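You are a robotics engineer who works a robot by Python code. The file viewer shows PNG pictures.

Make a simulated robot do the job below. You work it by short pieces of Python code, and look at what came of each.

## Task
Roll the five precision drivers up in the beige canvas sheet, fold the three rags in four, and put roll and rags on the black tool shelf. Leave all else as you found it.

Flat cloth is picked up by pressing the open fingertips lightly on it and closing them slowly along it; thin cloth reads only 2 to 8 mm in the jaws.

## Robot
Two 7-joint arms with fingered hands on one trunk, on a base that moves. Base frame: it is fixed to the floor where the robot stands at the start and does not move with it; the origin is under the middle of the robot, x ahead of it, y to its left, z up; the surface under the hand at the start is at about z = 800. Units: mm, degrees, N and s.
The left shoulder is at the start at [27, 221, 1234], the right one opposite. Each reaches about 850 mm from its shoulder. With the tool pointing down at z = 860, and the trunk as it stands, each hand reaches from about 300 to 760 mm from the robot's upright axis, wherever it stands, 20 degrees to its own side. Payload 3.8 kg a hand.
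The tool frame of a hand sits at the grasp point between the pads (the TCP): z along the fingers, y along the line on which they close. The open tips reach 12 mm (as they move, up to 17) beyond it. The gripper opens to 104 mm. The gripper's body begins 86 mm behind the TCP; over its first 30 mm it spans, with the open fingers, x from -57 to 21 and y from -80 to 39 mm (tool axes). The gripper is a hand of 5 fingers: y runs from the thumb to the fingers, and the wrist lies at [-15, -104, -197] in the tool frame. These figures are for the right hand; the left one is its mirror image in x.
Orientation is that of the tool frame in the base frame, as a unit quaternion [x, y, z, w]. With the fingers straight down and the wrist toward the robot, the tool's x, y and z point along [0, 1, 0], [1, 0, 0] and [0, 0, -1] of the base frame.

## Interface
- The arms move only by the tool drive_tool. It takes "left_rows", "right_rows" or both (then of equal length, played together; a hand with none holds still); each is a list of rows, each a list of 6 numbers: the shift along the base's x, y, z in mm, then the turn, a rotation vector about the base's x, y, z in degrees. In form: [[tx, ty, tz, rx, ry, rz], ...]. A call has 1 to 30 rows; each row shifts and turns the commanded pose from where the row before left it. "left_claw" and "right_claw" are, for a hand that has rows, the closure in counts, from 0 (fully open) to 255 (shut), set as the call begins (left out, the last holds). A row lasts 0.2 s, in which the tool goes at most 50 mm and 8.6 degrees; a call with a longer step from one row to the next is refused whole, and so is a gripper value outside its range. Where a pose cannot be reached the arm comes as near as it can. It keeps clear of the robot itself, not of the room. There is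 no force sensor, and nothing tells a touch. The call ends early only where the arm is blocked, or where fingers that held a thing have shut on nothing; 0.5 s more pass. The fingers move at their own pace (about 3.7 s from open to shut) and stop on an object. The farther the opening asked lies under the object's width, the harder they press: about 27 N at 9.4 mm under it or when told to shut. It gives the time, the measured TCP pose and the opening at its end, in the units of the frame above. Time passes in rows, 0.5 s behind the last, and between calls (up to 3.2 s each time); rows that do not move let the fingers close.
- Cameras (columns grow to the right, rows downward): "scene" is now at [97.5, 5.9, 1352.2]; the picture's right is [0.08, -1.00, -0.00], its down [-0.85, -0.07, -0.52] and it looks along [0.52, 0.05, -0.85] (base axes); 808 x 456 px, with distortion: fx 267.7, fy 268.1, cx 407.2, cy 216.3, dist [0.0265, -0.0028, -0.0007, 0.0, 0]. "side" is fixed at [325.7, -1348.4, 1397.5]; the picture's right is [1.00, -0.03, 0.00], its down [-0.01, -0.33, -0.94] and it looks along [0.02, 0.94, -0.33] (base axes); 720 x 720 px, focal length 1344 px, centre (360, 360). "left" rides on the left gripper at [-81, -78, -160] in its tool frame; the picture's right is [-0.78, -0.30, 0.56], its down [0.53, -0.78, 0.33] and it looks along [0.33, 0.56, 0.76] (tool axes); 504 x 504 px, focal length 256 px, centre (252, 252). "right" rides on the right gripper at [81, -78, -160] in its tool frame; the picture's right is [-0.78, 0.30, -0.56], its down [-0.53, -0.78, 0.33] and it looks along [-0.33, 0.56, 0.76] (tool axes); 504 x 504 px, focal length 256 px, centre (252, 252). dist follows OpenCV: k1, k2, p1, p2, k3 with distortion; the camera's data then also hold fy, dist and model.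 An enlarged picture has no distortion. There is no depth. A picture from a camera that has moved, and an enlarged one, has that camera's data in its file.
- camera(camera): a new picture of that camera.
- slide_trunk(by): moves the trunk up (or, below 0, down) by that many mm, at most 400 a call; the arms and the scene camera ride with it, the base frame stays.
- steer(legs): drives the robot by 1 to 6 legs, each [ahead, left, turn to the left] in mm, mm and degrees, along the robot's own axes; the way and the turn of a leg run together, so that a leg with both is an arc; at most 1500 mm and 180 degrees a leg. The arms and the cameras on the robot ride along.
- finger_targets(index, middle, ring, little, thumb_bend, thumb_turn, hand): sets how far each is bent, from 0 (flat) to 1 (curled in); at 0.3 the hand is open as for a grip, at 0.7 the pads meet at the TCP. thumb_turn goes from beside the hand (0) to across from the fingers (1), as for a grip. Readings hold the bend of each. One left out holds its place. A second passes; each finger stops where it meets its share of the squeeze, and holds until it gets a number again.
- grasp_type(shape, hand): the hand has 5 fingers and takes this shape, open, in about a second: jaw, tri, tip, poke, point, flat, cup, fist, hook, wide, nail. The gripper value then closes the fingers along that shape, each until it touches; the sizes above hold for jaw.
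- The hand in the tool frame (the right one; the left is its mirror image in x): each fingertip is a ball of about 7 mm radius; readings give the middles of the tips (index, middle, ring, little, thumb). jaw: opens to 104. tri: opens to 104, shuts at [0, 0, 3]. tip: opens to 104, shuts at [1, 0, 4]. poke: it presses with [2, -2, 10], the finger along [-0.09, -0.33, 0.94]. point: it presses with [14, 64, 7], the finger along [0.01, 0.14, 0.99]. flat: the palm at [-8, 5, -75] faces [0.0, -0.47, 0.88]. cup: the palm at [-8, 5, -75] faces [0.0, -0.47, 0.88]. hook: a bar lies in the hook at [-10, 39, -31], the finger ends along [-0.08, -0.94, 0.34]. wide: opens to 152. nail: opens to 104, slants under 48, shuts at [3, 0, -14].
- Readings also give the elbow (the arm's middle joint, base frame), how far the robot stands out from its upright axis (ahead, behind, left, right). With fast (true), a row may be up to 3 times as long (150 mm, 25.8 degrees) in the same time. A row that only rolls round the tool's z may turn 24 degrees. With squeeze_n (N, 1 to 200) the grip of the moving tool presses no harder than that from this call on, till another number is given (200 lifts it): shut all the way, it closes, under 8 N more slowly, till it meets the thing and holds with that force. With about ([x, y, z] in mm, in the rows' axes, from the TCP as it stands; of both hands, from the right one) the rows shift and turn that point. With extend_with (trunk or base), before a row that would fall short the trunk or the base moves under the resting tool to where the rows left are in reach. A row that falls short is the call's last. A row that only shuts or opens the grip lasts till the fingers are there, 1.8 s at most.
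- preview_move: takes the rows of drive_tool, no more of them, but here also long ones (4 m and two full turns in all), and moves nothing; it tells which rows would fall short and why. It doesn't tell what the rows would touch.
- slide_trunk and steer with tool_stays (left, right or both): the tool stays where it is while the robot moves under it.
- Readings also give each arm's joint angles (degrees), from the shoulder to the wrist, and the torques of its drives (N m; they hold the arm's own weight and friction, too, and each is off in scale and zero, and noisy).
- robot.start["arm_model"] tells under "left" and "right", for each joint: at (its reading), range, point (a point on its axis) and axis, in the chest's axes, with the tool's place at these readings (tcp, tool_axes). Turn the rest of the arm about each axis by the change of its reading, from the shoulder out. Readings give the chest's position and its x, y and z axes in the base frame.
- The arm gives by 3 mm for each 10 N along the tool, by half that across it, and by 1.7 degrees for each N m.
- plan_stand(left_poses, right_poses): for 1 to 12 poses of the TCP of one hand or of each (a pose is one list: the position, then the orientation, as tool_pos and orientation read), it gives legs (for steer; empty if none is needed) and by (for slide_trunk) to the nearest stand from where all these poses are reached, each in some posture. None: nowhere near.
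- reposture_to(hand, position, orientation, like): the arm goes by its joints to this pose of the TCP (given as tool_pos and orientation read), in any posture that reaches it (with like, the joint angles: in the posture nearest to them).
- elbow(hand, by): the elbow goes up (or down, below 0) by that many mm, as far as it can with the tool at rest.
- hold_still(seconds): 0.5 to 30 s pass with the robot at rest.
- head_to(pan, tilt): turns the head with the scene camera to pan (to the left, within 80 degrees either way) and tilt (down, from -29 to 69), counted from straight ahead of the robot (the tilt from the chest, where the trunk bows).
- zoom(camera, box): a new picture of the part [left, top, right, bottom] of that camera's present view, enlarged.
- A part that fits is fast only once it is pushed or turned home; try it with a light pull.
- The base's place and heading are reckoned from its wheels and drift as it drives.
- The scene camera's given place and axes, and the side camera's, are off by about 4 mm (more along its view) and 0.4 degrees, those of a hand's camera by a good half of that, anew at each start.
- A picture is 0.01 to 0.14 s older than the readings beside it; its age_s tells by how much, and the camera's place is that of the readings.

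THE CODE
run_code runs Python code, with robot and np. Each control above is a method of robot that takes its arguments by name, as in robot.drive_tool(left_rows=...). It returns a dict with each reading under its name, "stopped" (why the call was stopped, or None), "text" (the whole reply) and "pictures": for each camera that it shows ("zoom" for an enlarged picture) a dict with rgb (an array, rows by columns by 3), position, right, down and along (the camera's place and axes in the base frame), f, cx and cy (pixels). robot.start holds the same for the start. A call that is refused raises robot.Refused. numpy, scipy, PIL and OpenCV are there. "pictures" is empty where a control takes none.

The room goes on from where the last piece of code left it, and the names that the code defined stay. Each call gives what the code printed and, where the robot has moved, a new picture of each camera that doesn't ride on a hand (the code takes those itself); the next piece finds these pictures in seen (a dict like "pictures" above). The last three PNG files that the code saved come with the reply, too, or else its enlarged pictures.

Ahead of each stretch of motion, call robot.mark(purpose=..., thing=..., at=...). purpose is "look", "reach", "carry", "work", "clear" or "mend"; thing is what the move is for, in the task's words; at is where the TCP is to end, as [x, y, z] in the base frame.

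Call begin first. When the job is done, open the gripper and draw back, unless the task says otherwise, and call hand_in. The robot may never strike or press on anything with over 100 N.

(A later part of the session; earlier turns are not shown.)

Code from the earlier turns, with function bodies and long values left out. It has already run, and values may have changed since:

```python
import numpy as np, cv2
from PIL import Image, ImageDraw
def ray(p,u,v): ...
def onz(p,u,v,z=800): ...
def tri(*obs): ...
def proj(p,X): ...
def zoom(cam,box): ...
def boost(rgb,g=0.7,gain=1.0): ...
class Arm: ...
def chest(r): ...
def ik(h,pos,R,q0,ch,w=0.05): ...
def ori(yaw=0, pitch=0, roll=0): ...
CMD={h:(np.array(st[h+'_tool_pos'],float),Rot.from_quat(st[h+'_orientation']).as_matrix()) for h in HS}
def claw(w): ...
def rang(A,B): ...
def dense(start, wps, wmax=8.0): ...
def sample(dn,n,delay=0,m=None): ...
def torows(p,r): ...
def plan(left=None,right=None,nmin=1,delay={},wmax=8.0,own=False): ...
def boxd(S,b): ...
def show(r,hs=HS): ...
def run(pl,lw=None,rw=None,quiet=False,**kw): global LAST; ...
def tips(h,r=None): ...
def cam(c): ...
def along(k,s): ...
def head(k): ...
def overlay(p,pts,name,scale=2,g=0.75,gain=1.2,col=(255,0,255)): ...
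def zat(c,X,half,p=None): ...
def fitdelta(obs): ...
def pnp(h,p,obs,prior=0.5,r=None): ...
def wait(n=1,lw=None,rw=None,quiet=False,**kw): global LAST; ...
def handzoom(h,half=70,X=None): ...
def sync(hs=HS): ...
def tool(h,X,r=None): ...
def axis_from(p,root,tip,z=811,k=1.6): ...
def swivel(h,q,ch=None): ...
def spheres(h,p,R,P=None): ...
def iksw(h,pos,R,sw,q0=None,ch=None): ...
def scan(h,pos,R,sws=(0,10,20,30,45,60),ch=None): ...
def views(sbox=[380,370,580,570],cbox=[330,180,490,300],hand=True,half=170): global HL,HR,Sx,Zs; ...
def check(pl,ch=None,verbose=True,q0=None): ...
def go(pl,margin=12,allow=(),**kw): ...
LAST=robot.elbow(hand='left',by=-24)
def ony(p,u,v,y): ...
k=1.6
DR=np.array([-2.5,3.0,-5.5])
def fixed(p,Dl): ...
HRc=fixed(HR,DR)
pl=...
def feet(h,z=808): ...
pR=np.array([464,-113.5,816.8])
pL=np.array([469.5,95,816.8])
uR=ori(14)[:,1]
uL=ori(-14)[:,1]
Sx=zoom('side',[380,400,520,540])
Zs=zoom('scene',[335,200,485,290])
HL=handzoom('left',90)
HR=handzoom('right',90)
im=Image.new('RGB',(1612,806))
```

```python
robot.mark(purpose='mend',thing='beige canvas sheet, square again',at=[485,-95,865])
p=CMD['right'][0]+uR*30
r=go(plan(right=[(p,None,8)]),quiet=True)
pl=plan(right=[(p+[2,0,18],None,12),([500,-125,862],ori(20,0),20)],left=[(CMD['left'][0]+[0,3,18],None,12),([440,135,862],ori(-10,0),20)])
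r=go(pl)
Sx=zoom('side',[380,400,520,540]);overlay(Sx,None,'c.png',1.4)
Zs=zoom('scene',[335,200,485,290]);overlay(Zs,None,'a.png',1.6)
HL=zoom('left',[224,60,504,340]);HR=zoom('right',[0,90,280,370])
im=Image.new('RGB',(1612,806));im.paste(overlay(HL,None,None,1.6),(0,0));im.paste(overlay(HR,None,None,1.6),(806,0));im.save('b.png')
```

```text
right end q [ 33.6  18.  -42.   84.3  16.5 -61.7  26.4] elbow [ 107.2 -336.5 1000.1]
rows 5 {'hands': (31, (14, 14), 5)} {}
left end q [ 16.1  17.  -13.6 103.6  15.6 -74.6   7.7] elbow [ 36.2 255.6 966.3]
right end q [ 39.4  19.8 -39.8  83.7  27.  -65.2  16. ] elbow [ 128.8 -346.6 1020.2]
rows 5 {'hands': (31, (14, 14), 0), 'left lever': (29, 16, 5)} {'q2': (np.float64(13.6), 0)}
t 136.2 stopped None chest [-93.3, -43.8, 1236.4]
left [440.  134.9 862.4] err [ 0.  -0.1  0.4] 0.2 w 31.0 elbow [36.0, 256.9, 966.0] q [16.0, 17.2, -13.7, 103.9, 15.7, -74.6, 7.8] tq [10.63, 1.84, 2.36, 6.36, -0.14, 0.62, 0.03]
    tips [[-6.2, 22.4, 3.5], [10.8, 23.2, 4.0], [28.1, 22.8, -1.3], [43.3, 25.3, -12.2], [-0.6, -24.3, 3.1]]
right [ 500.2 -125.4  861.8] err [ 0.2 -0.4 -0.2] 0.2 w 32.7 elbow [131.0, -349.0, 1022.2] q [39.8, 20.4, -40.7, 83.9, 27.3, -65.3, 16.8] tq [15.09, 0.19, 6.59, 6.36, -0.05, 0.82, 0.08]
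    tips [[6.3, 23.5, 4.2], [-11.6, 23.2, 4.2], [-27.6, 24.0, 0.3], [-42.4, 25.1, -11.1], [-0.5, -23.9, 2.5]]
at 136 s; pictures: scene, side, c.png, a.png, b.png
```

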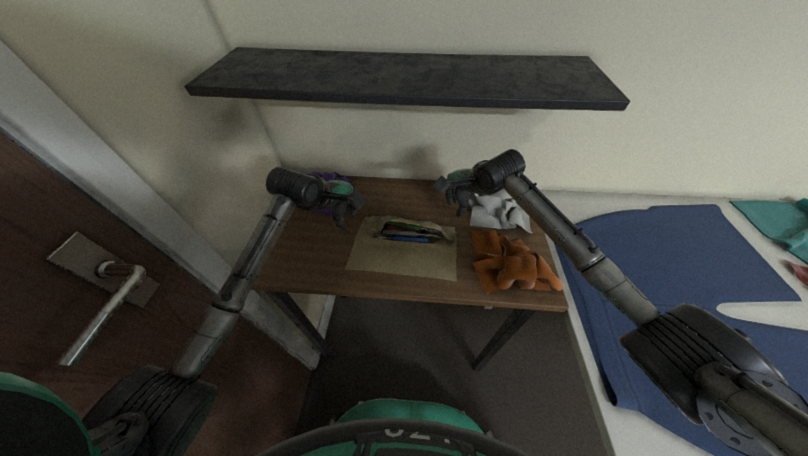

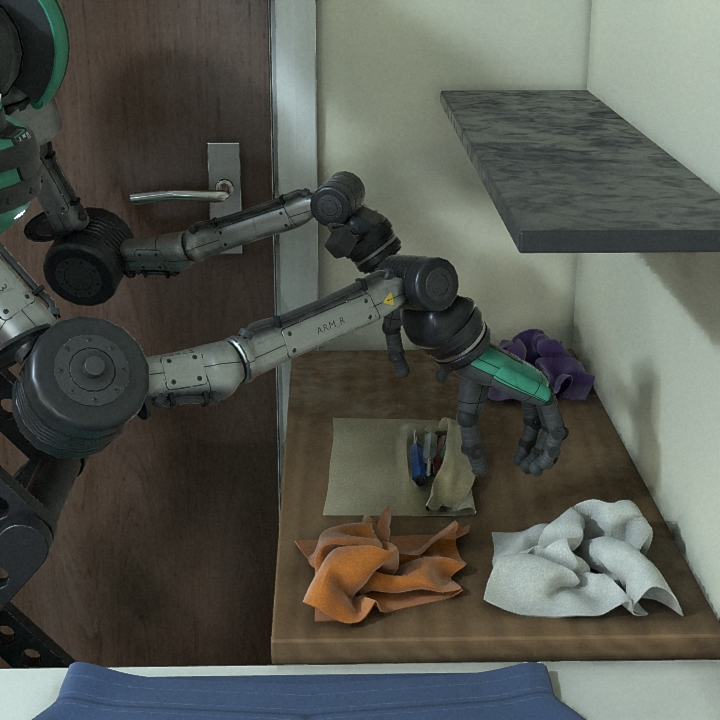

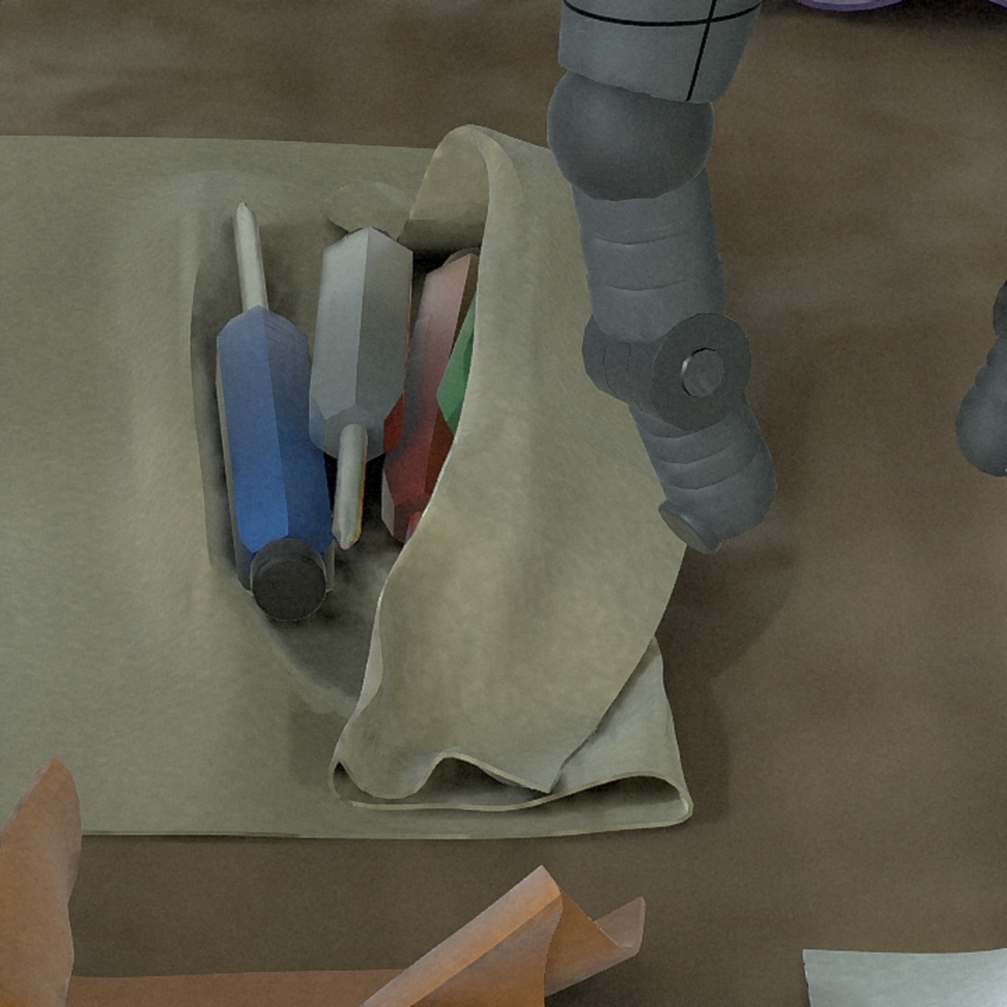

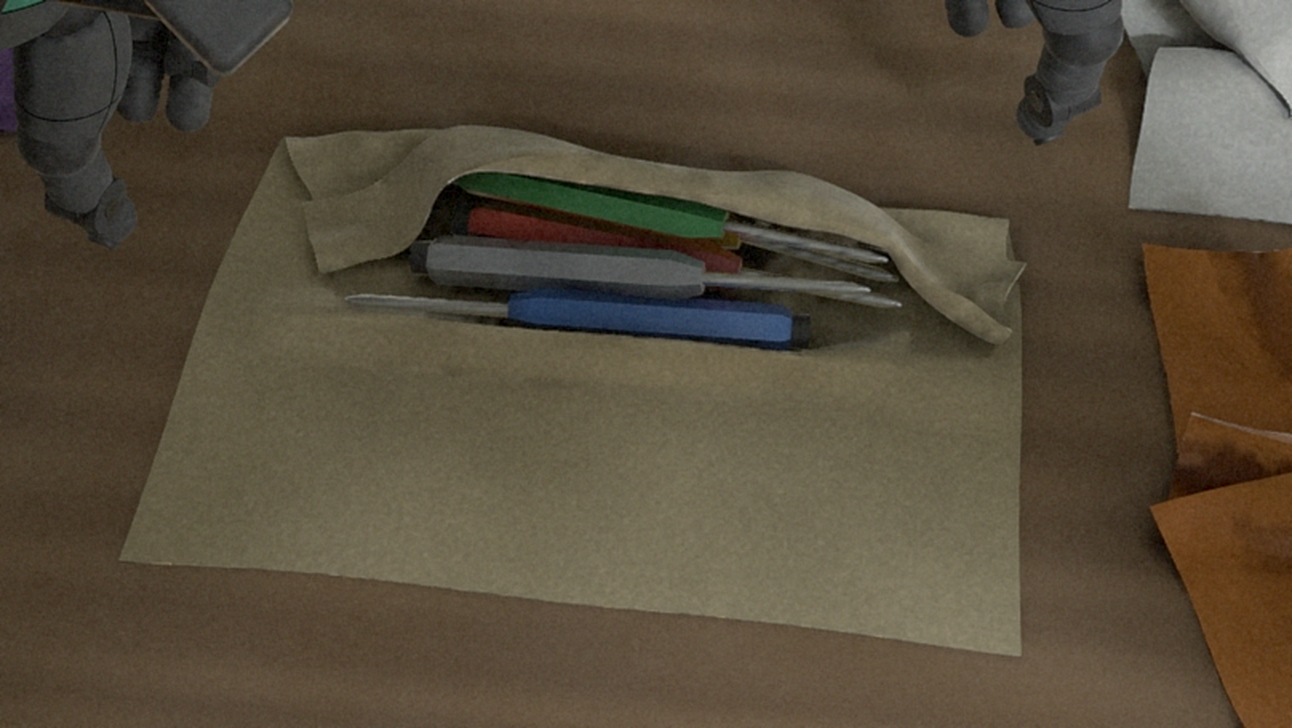

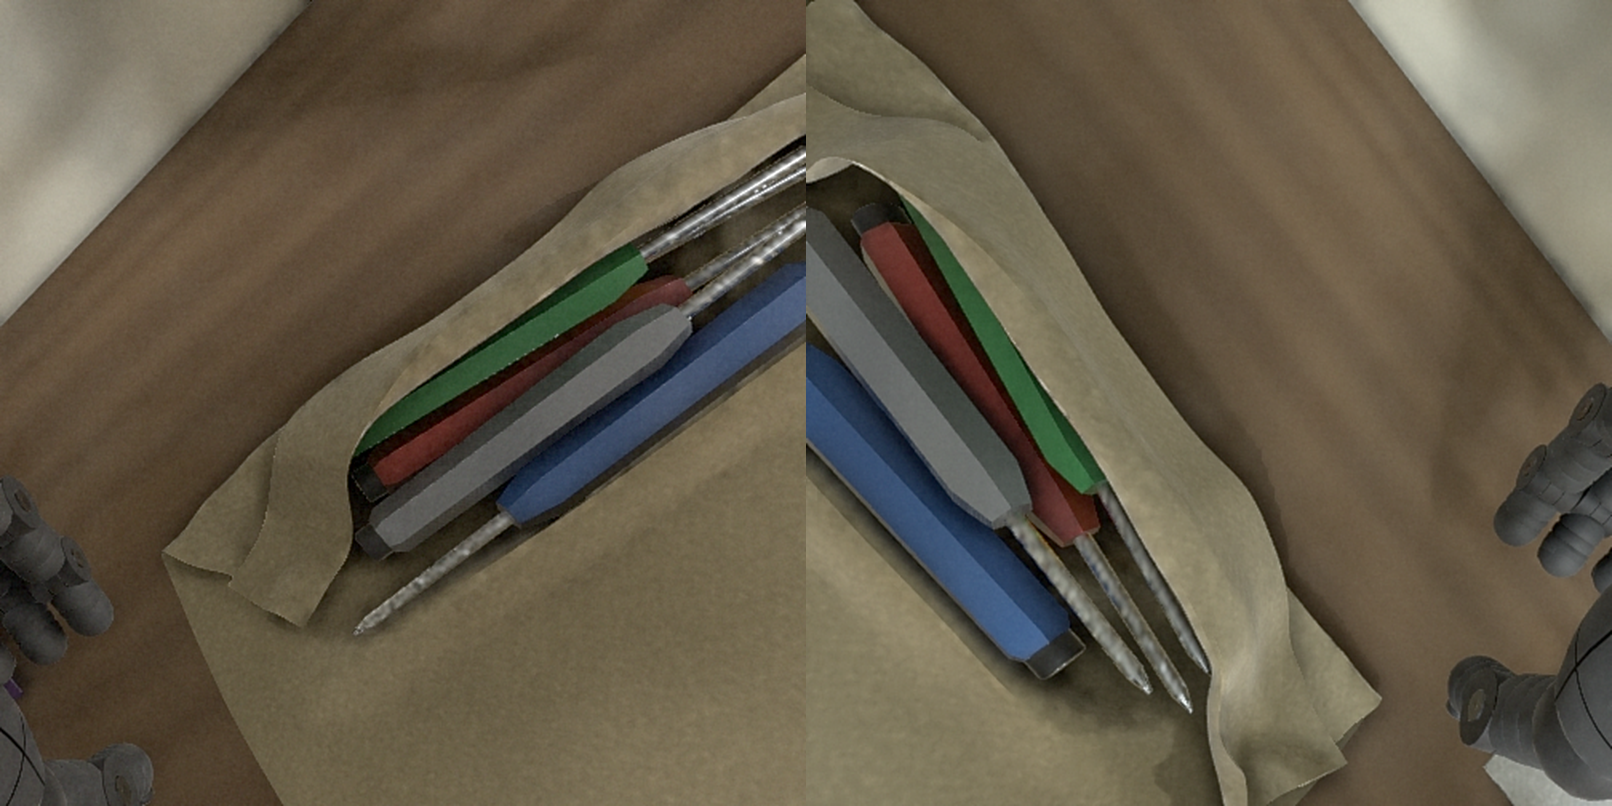

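```python
HR=zoom('right',[20,100,230,310]);overlay(HR,None,'a.png',2.2,g=.65,gain=1.3)
Sx=zoom('side',[410,410,500,520]);overlay(Sx,None,'c.png',1.5,g=.65,gain=1.2)
```

```text
at 136 s; pictures: a.png, c.png
```

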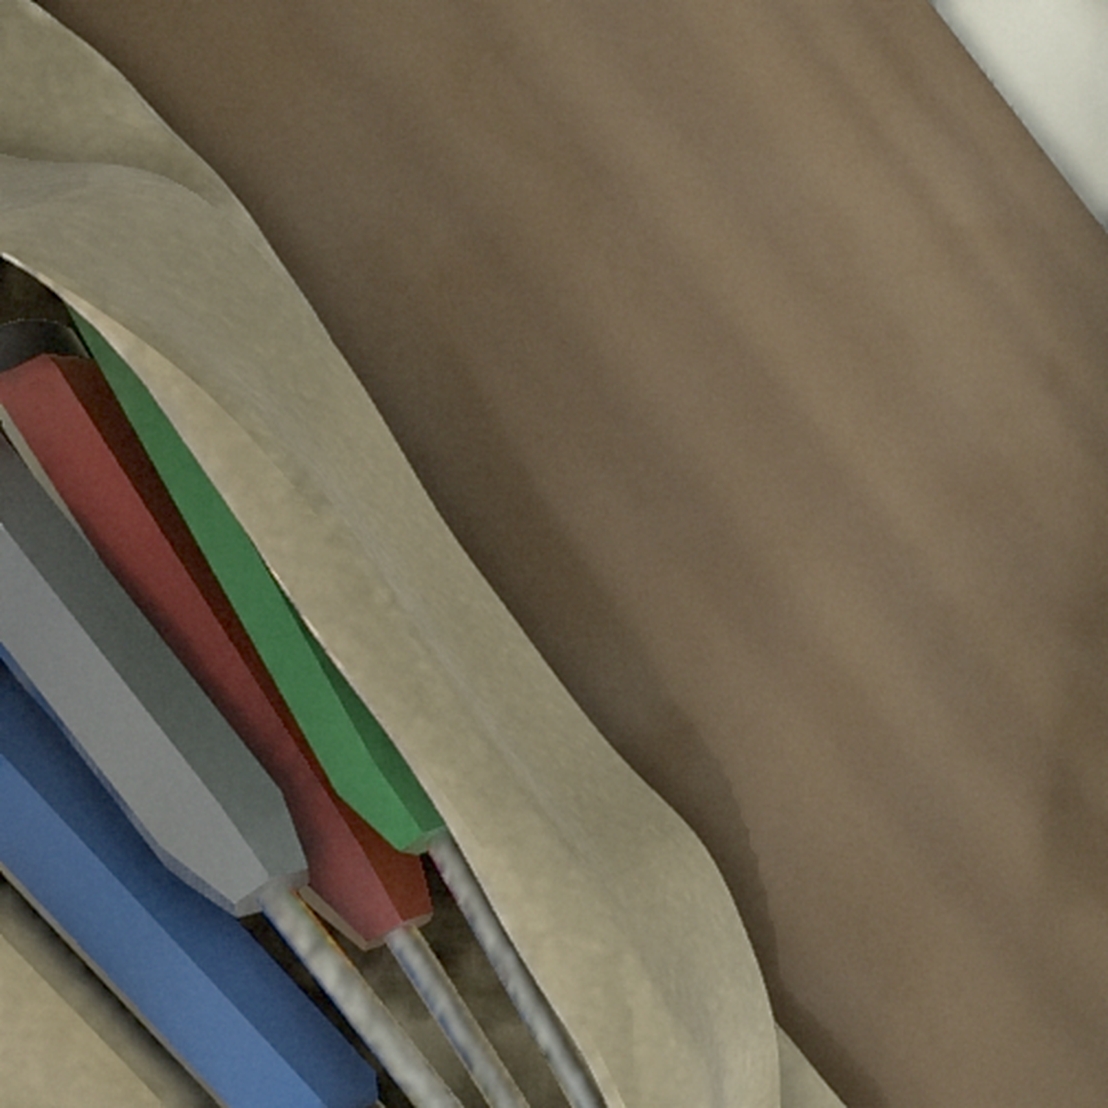

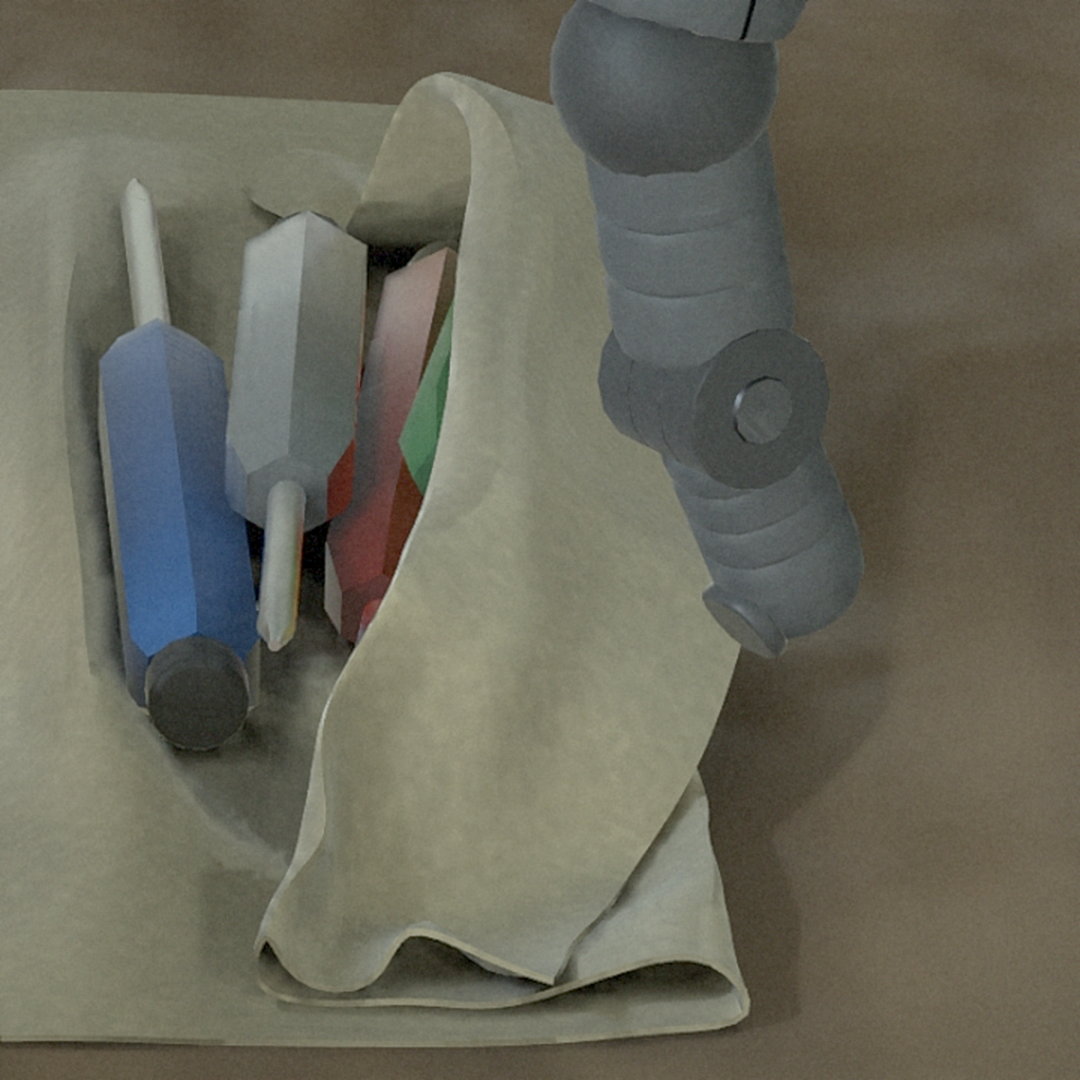

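```python
def curve3d(p1,pts1,p2,pts2):
    pts2=np.array(pts2,float);t=np.linspace(0,len(pts2)-1,200);c=np.stack([np.interp(t,range(len(pts2)),pts2[:,i]) for i in range(2)],1)
    out=[]
    for u,v in pts1:
        best=min((tri((p1,u,v),(p2,a,b)) for a,b in c),key=lambda x:x[1][0]);out.append(best);print(best)
    return out
HRc=fixed(HR,DR)
edgeR=np.array([(230,200),(300,290),(370,400),(440,510),(510,610),(580,705),(640,775),(700,845),(745,925),(772,1010),(780,1100)])/2.2
curve3d(Sx,np.array([(740,650),(720,715),(698,775),(650,850)])/1.5,HRc,edgeR)
print('ridge')
ridgeR=np.array([(70,300),(140,400),(210,490),(280,580),(350,690),(420,790),(490,900),(560,1020),(610,1100)])/2.2
curve3d(Sx,np.array([(470,200),(458,300),(445,400),(420,520),(385,610)])/1.5,HRc,ridgeR)
print('edge from scene+right')
curve3d(Zs,np.array([(520,128),(600,150),(680,168),(760,170),(820,178)])/1.6,HRc,edgeR)
for z in (810,820,830): print(z,[onz(HRc,u,v,z)[:2] for u,v in edgeR[[1,3,5,7,9]]])
```

```text
(array([480.3, -66.6, 813.2]), [0.0, 0.0])
(array([477.1, -76.9, 810.4]), [0.0, 0.0])
(array([474.1, -84.2, 806.9]), [0.0, 0.0])
(array([469. , -92.5, 802.4]), [0.7, 0.7])
ridge
(array([458. ,  12.6, 832.6]), [0.0, 0.0])
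(array([454.1, -17.3, 833.1]), [0.0, 0.0])
(array([450.3, -43.8, 832.7]), [0.0, 0.0])
(array([445.3, -71.6, 831. ]), [0.0, 0.0])
(array([444. , -75.5, 823. ]), [2.6, 2.6])
edge from scene+right
(array([490.5,  36. , 816.8]), [0.0, 0.0])
(array([488.2,   9.3, 810.7]), [0.2, 0.2])
(array([487.8, -17.5, 804.1]), [0.1, 0.1])
(array([484.7, -44.1, 809.2]), [0.1, 0.1])
(array([482.1, -63.9, 809.9]), [0.2, 0.2])
810 [array([494.9,  47.4]), array([488.5,   9.1]), array([484.7, -26.4]), array([484.3, -54.1]), array([475.5, -80.7])]
820 [array([490.3,  41.6]), array([484.2,   5.1]), array([480.6, -28.7]), array([480.2, -55. ]), array([471.8, -80.4])]
830 [array([485.6,  35.8]), array([479.9,   1.1]), array([476.5, -31. ]), array([476.1, -56. ]), array([468.1, -80. ])]
at 136 s; pictures: none, as the robot has not moved
```

```python
def tcp_for(tip,Rm,local):
    return np.array(tip,float)-Rm@np.array(local,float)
Rm=ori(15,4);thumb=np.array([482,-58,811]);p=tcp_for(thumb,Rm,[0,-40,3.5]);print(p)
robot.mark(purpose='mend',thing='far edge of the beige canvas sheet',at=[float(x) for x in p])
r=go(plan(right=[(p+[3,-25,42],Rm,14),(p+[0,0,22],None,10)]),rw=66)
print(tips('right')[[0,1,4]])
HR=handzoom('right',90,thumb);overlay(HR,[thumb+[0,0,5],thumb+[0,0,-6]],'a.png',2)
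Sx=zoom('side',[410,410,530,530]);overlay(Sx,[thumb+DR+[0,0,5],thumb+DR+[0,0,-6]],'c.png',1.4)
```

```text
[520.3 -47.7 817.3]
right end q [ 41.9   8.2 -45.   72.3  13.5 -58.9  27.9] elbow [ 144.2 -286.4 1018.7]
rows 9 {'hands': (33, (14, 14), 9)} {}
t 138.3 stopped None chest [-93.3, -43.8, 1236.4]
right [520.7 -47.7 838.9] err [ 0.4  0.  -0.4] 0.3 w 64.5 elbow [144.1, -285.1, 1017.9] q [41.8, 7.9, -44.6, 72.1, 13.6, -59.1, 27.4] tq [15.17, -2.66, 5.23, 6.52, -0.26, 0.91, 0.04]
    tips [[6.3, 39.7, 4.1], [-12.2, 39.4, 3.6], [-28.0, 39.6, 0.5], [-42.9, 41.9, -12.7], [-0.1, -40.5, 3.4]]
[[557.6 -31.3 837.4]
 [562.1 -49.2 837.9]
 [481.9 -58.2 832.8]]
at 138 s; pictures: scene, side, a.png, c.png
```

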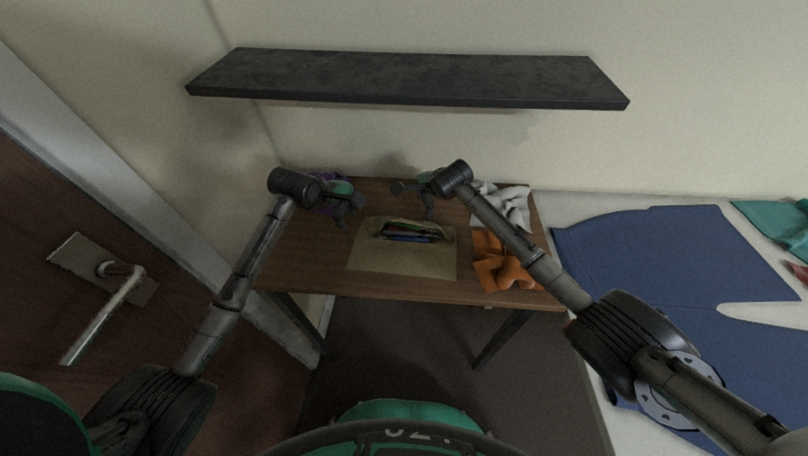

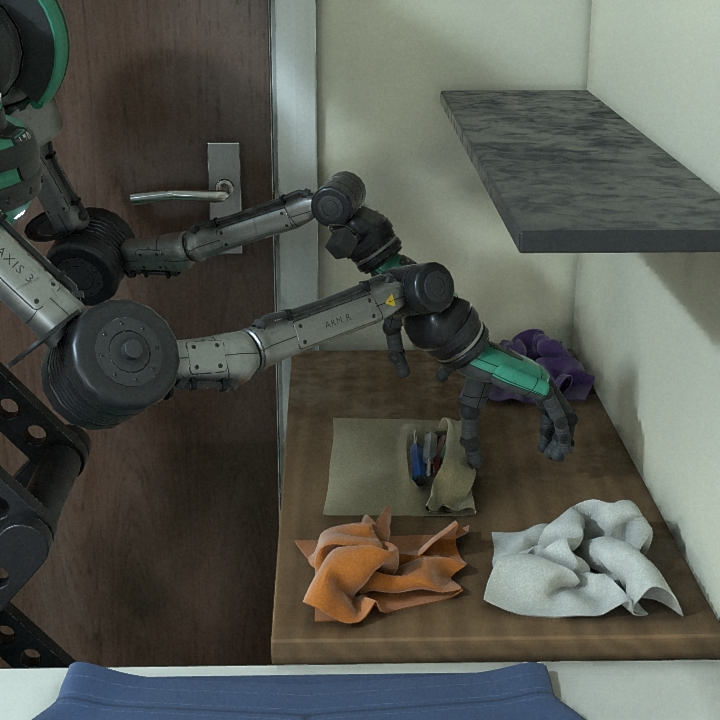

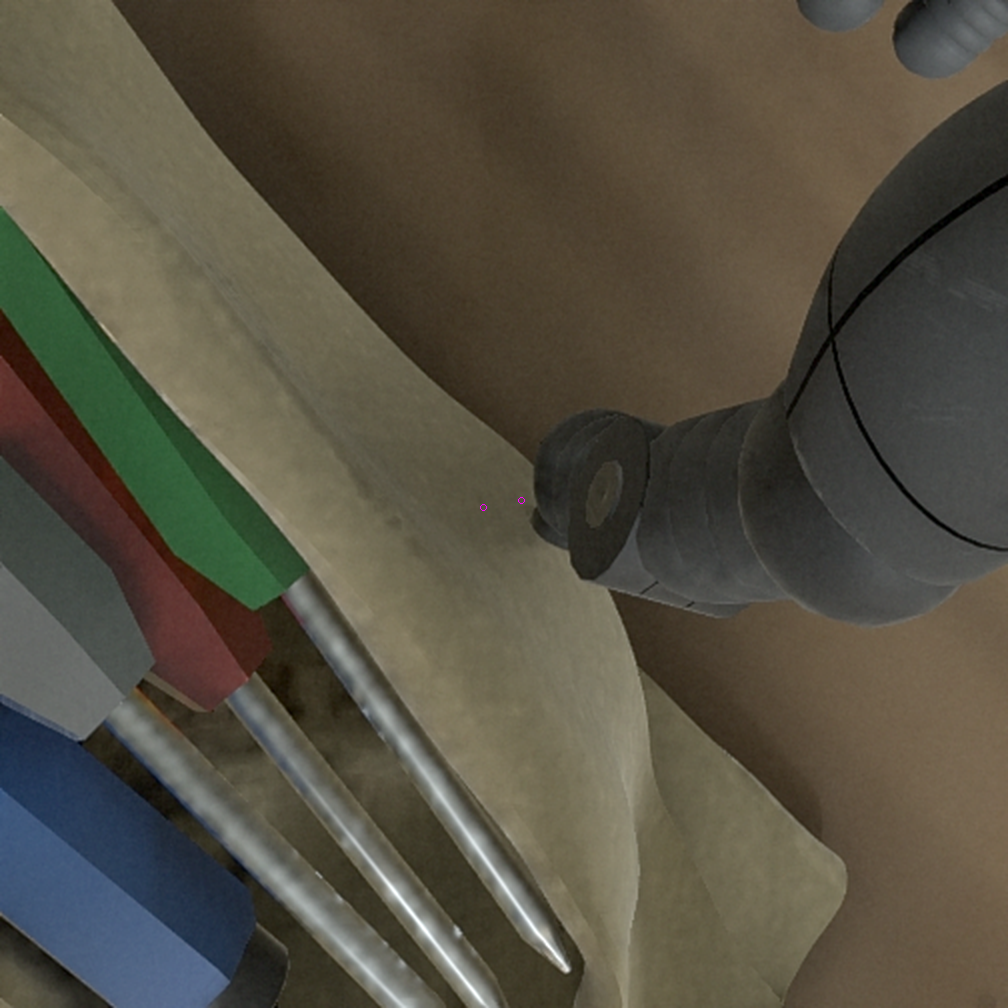

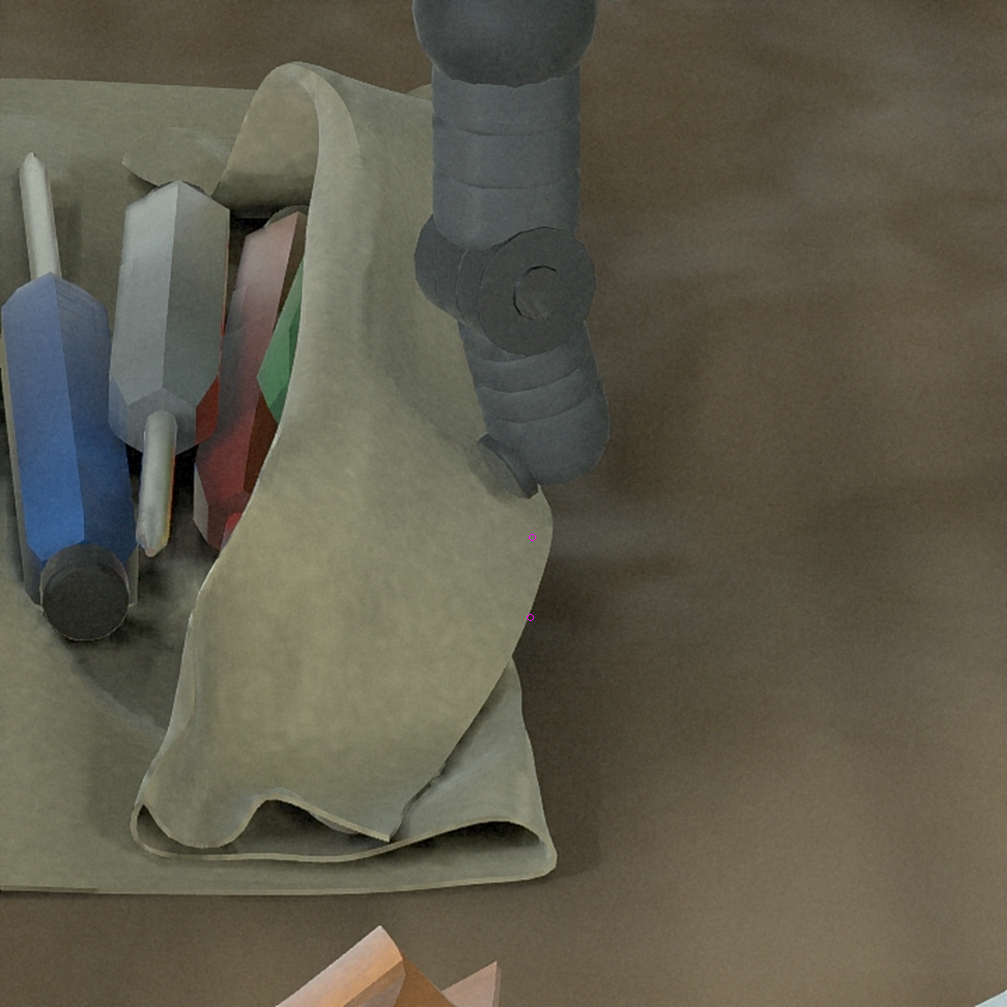

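```python
p2=p+[-3.5,0,-2]
r=go(plan(right=[(p+[-4,0,17],None,6),(p2,None,6)]))
Sx=zoom('side',[410,410,530,530]);overlay(Sx,None,'a.png',1.4)
r=go(plan(right=[(p2+[25,0,0],None,8)]))
Sx=zoom('side',[410,400,550,540]);overlay(Sx,None,'c.png',1.4)
HR=zoom('right',[0,70,340,410]);overlay(HR,None,'b.png',2)
```

```text
right end q [ 40.4   7.6 -45.3  69.8  12.1 -55.7  28.1] elbow [ 138.4 -283.3 1013.2]
rows 6 {'hands': (32, (14, 14), 1)} {}
t 139.9 stopped None chest [-94.2, -43.8, 1236.5]
right [517.4 -47.3 818.7] err [0.6 0.4 3.4] 0.4 w 64.6 elbow [139.9, -282.0, 1014.9] q [40.8, 7.4, -45.0, 69.6, 12.7, -56.4, 27.6] tq [12.36, -2.31, 3.55, 4.02, 0.08, 0.32, -0.07]
    tips [[6.3, 39.7, 4.1], [-12.2, 39.4, 3.6], [-28.0, 39.6, 0.5], [-42.9, 41.9, -12.7], [-1.1, -41.9, 2.5]]
right end q [ 44.6   4.6 -44.7  60.8  14.  -52.3  25.5] elbow [ 154.  -268.1 1028.1]
rows 5 {'hands': (41, (14, 14), 0)} {}
t 141.2 stopped None chest [-94.3, -43.9, 1236.1]
right [540.9 -46.9 818.6] err [-0.9  0.8  3.3] 0.7 w 64.3 elbow [155.9, -267.1, 1029.1] q [44.9, 4.5, -44.4, 61.0, 14.7, -53.4, 24.8] tq [13.44, -2.13, 3.72, 4.34, -0.25, 0.8, -0.01]
    tips [[6.3, 39.7, 4.1], [-12.2, 39.4, 3.6], [-28.0, 39.6, 0.5], [-42.9, 41.9, -12.7], [-0.2, -40.4, 2.6]]
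at 141 s; pictures: scene, side, a.png, c.png, b.png
```

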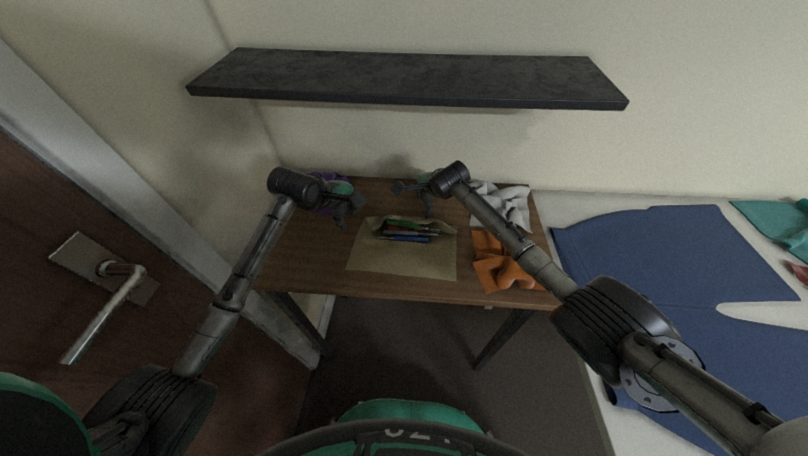

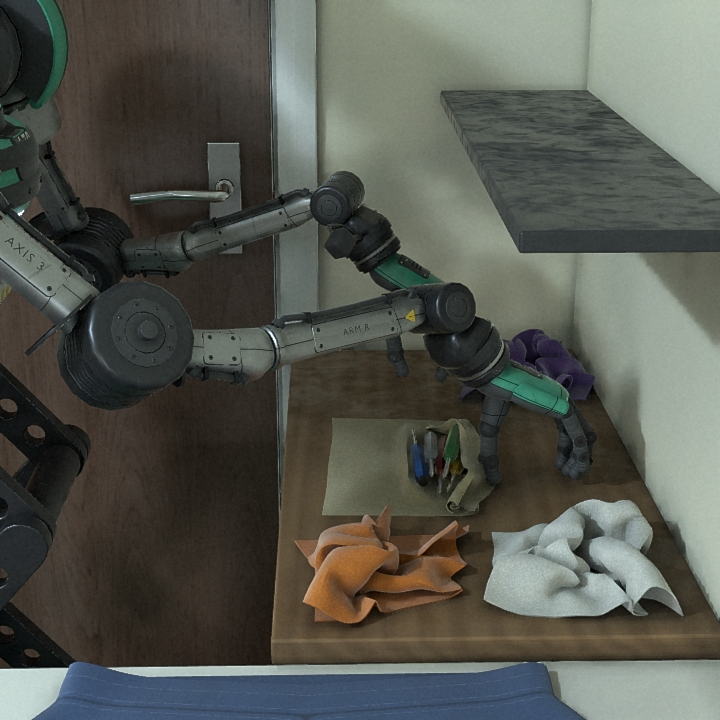

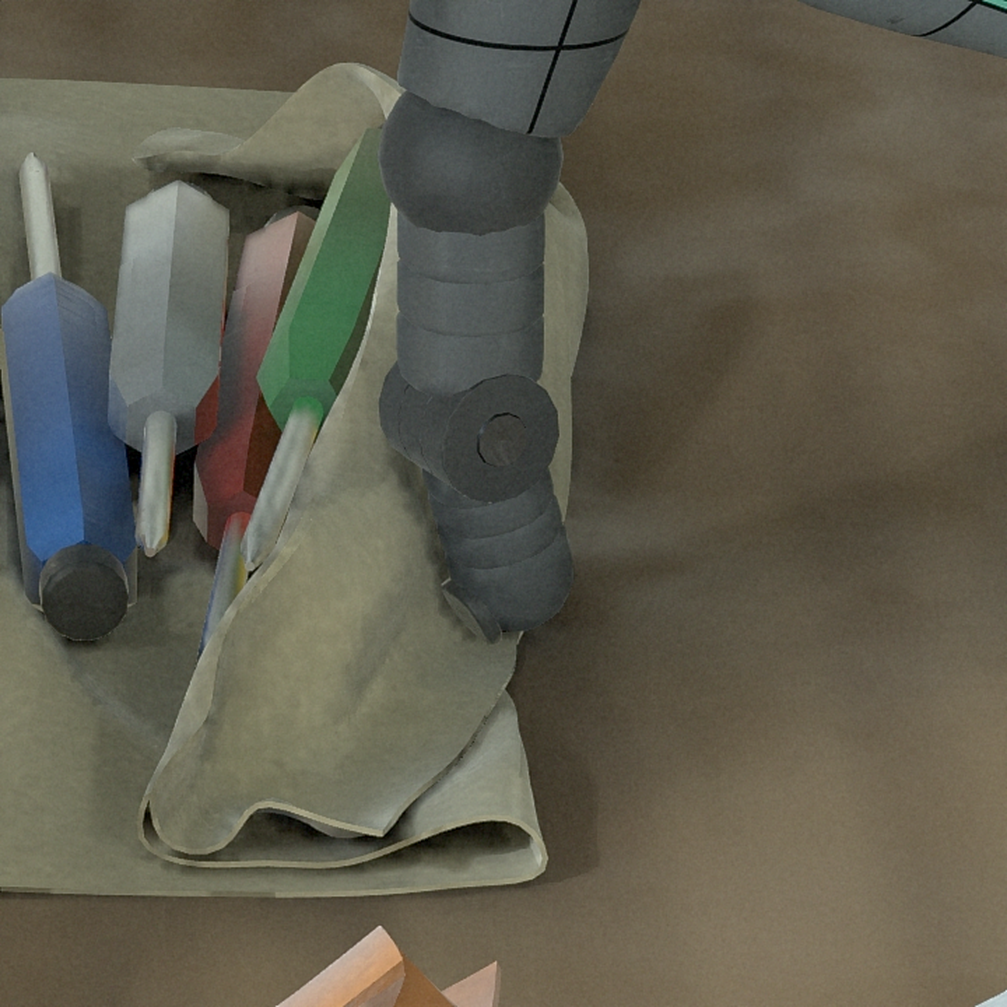

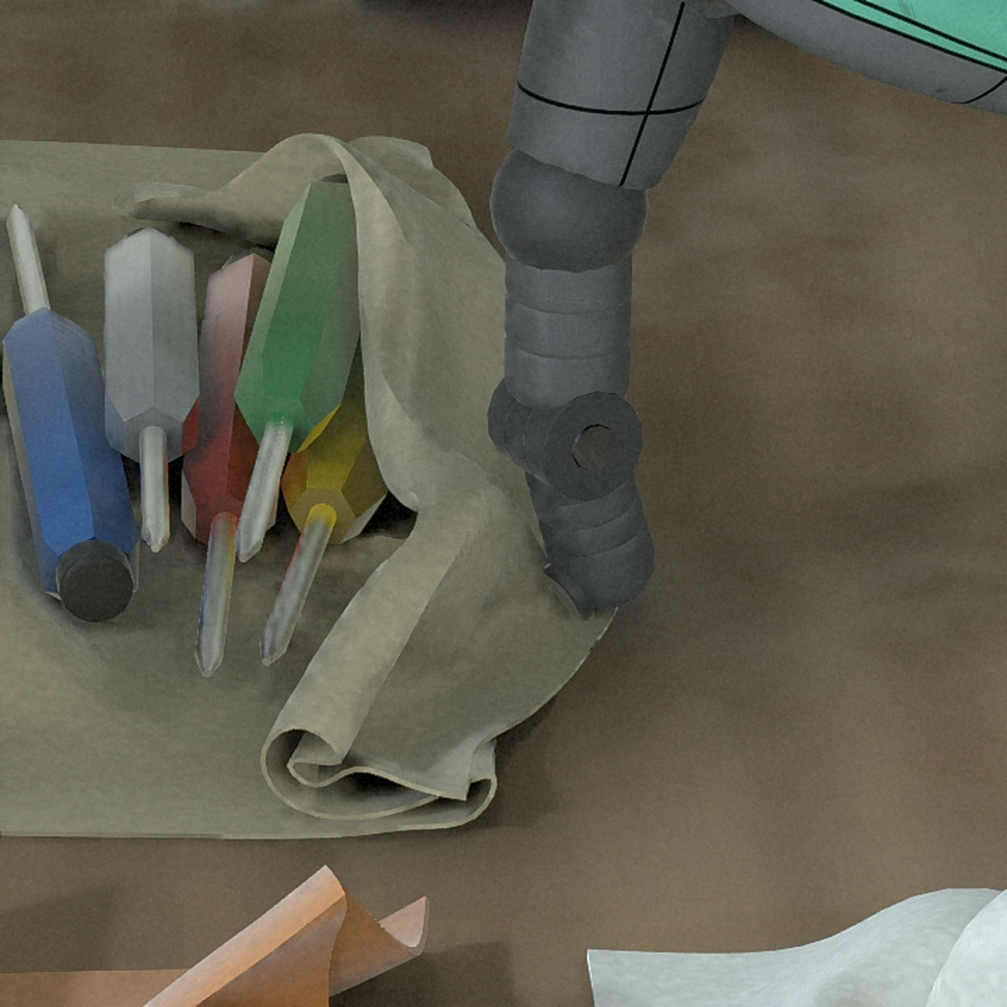

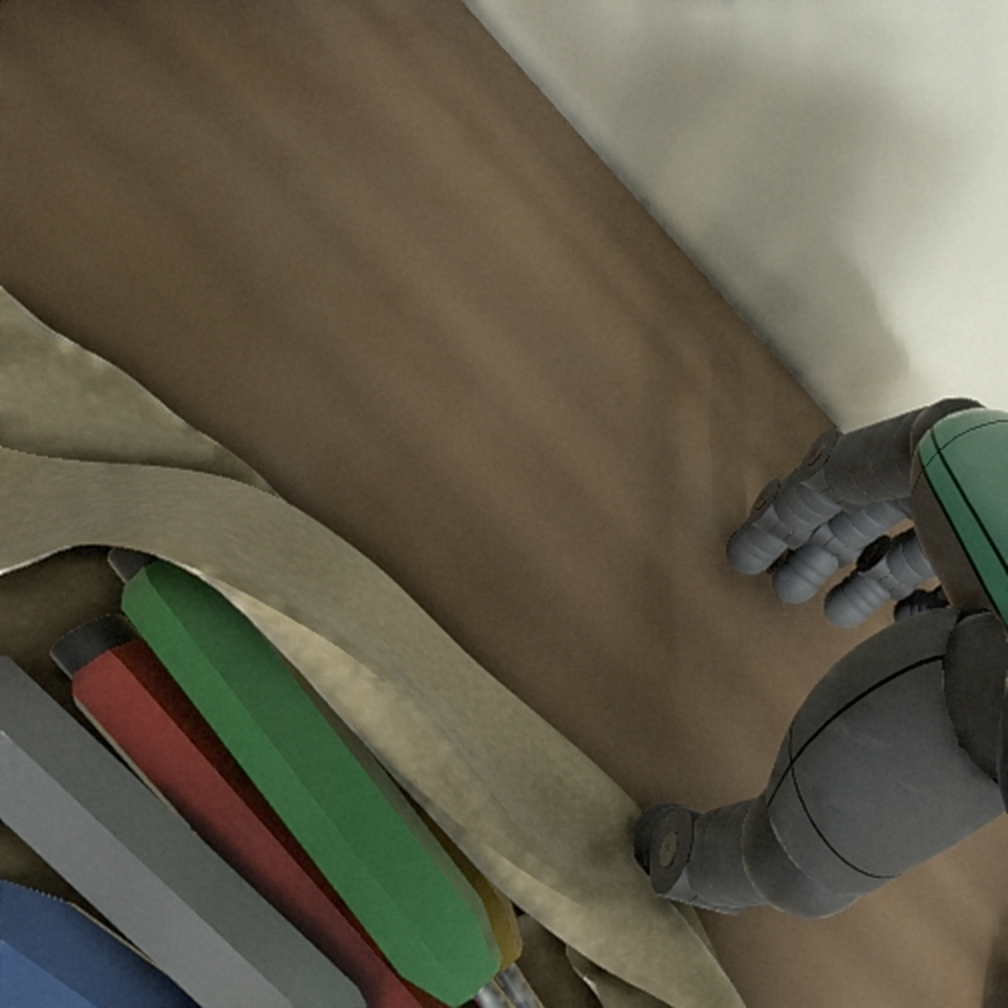

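```python
import inspect
print(CMD)
print(LAST.keys())
p=zoom('scene',[250,120,560,295])
```

```text
{'left': (array([440., 135., 862.]), array([[ 0.2,  1. , -0. ],
       [ 1. , -0.2,  0. ],
       [ 0. , -0. , -1. ]])), 'right': (array([541.8, -47.7, 815.3]), array([[-0.3,  1. ,  0.1],
       [ 1. ,  0.3,  0. ],
       [ 0. ,  0.1, -1. ]]))}
dict_keys(['stopped', 'text', 'time', 'left_tool_pos', 'left_orientation', 'left_grip_width', 'left_shape', 'left_bend', 'left_fingertips', 'left_joint angles', 'left_joint torques', 'left_elbow', 'right_tool_pos', 'right_orientation', 'right_grip_width', 'right_shape', 'right_bend', 'right_fingertips', 'right_joint angles', 'right_joint torques', 'right_elbow', "right joints allow a turn about the tool's z of", 'trunk travel left (down, up)', 'robot x, y, heading', 'stands out', 'chest position', 'chest axes', 'head pan, tilt', 'pictures'])
at 141 s; pictures: 313_zoom.png
```

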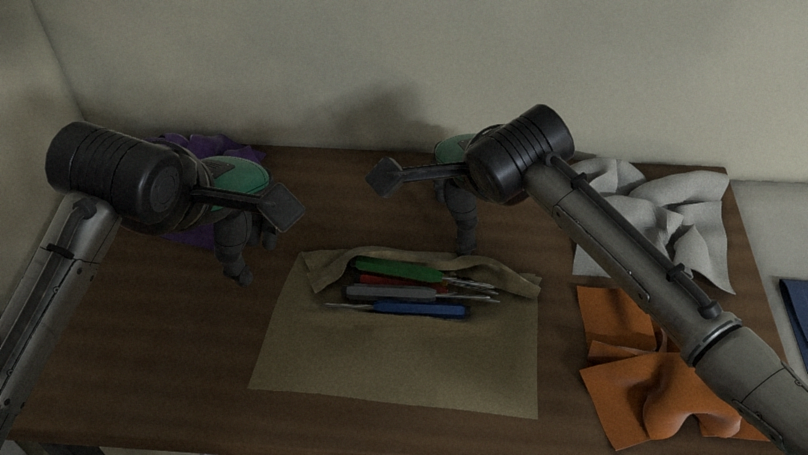

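```python
import os,glob
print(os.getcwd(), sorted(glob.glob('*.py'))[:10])
views()
print(LAST['text'][:3000])
```

```text
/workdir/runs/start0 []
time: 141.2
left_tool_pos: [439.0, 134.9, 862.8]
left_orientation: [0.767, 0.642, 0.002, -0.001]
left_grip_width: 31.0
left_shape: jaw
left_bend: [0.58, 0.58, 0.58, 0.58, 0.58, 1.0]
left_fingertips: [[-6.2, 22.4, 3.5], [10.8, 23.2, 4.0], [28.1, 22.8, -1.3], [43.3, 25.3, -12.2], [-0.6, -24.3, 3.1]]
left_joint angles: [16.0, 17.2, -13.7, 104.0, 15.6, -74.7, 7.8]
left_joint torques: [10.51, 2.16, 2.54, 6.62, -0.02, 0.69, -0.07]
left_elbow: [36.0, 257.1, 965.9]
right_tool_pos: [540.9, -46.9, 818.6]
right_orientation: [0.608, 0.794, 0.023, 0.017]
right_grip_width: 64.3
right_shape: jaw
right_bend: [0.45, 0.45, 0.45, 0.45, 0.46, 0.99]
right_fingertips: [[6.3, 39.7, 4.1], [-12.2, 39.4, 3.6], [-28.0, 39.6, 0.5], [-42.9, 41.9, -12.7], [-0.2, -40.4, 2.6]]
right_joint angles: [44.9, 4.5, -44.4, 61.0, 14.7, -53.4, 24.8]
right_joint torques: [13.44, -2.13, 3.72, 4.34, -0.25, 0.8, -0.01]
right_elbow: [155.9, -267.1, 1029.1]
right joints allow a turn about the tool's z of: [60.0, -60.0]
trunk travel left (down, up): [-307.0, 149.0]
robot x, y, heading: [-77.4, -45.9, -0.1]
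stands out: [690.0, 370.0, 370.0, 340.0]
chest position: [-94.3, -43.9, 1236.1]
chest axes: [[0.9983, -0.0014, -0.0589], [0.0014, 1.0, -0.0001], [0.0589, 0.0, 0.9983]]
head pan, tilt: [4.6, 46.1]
at 141 s; pictures: c.png, a.png, b.png
```

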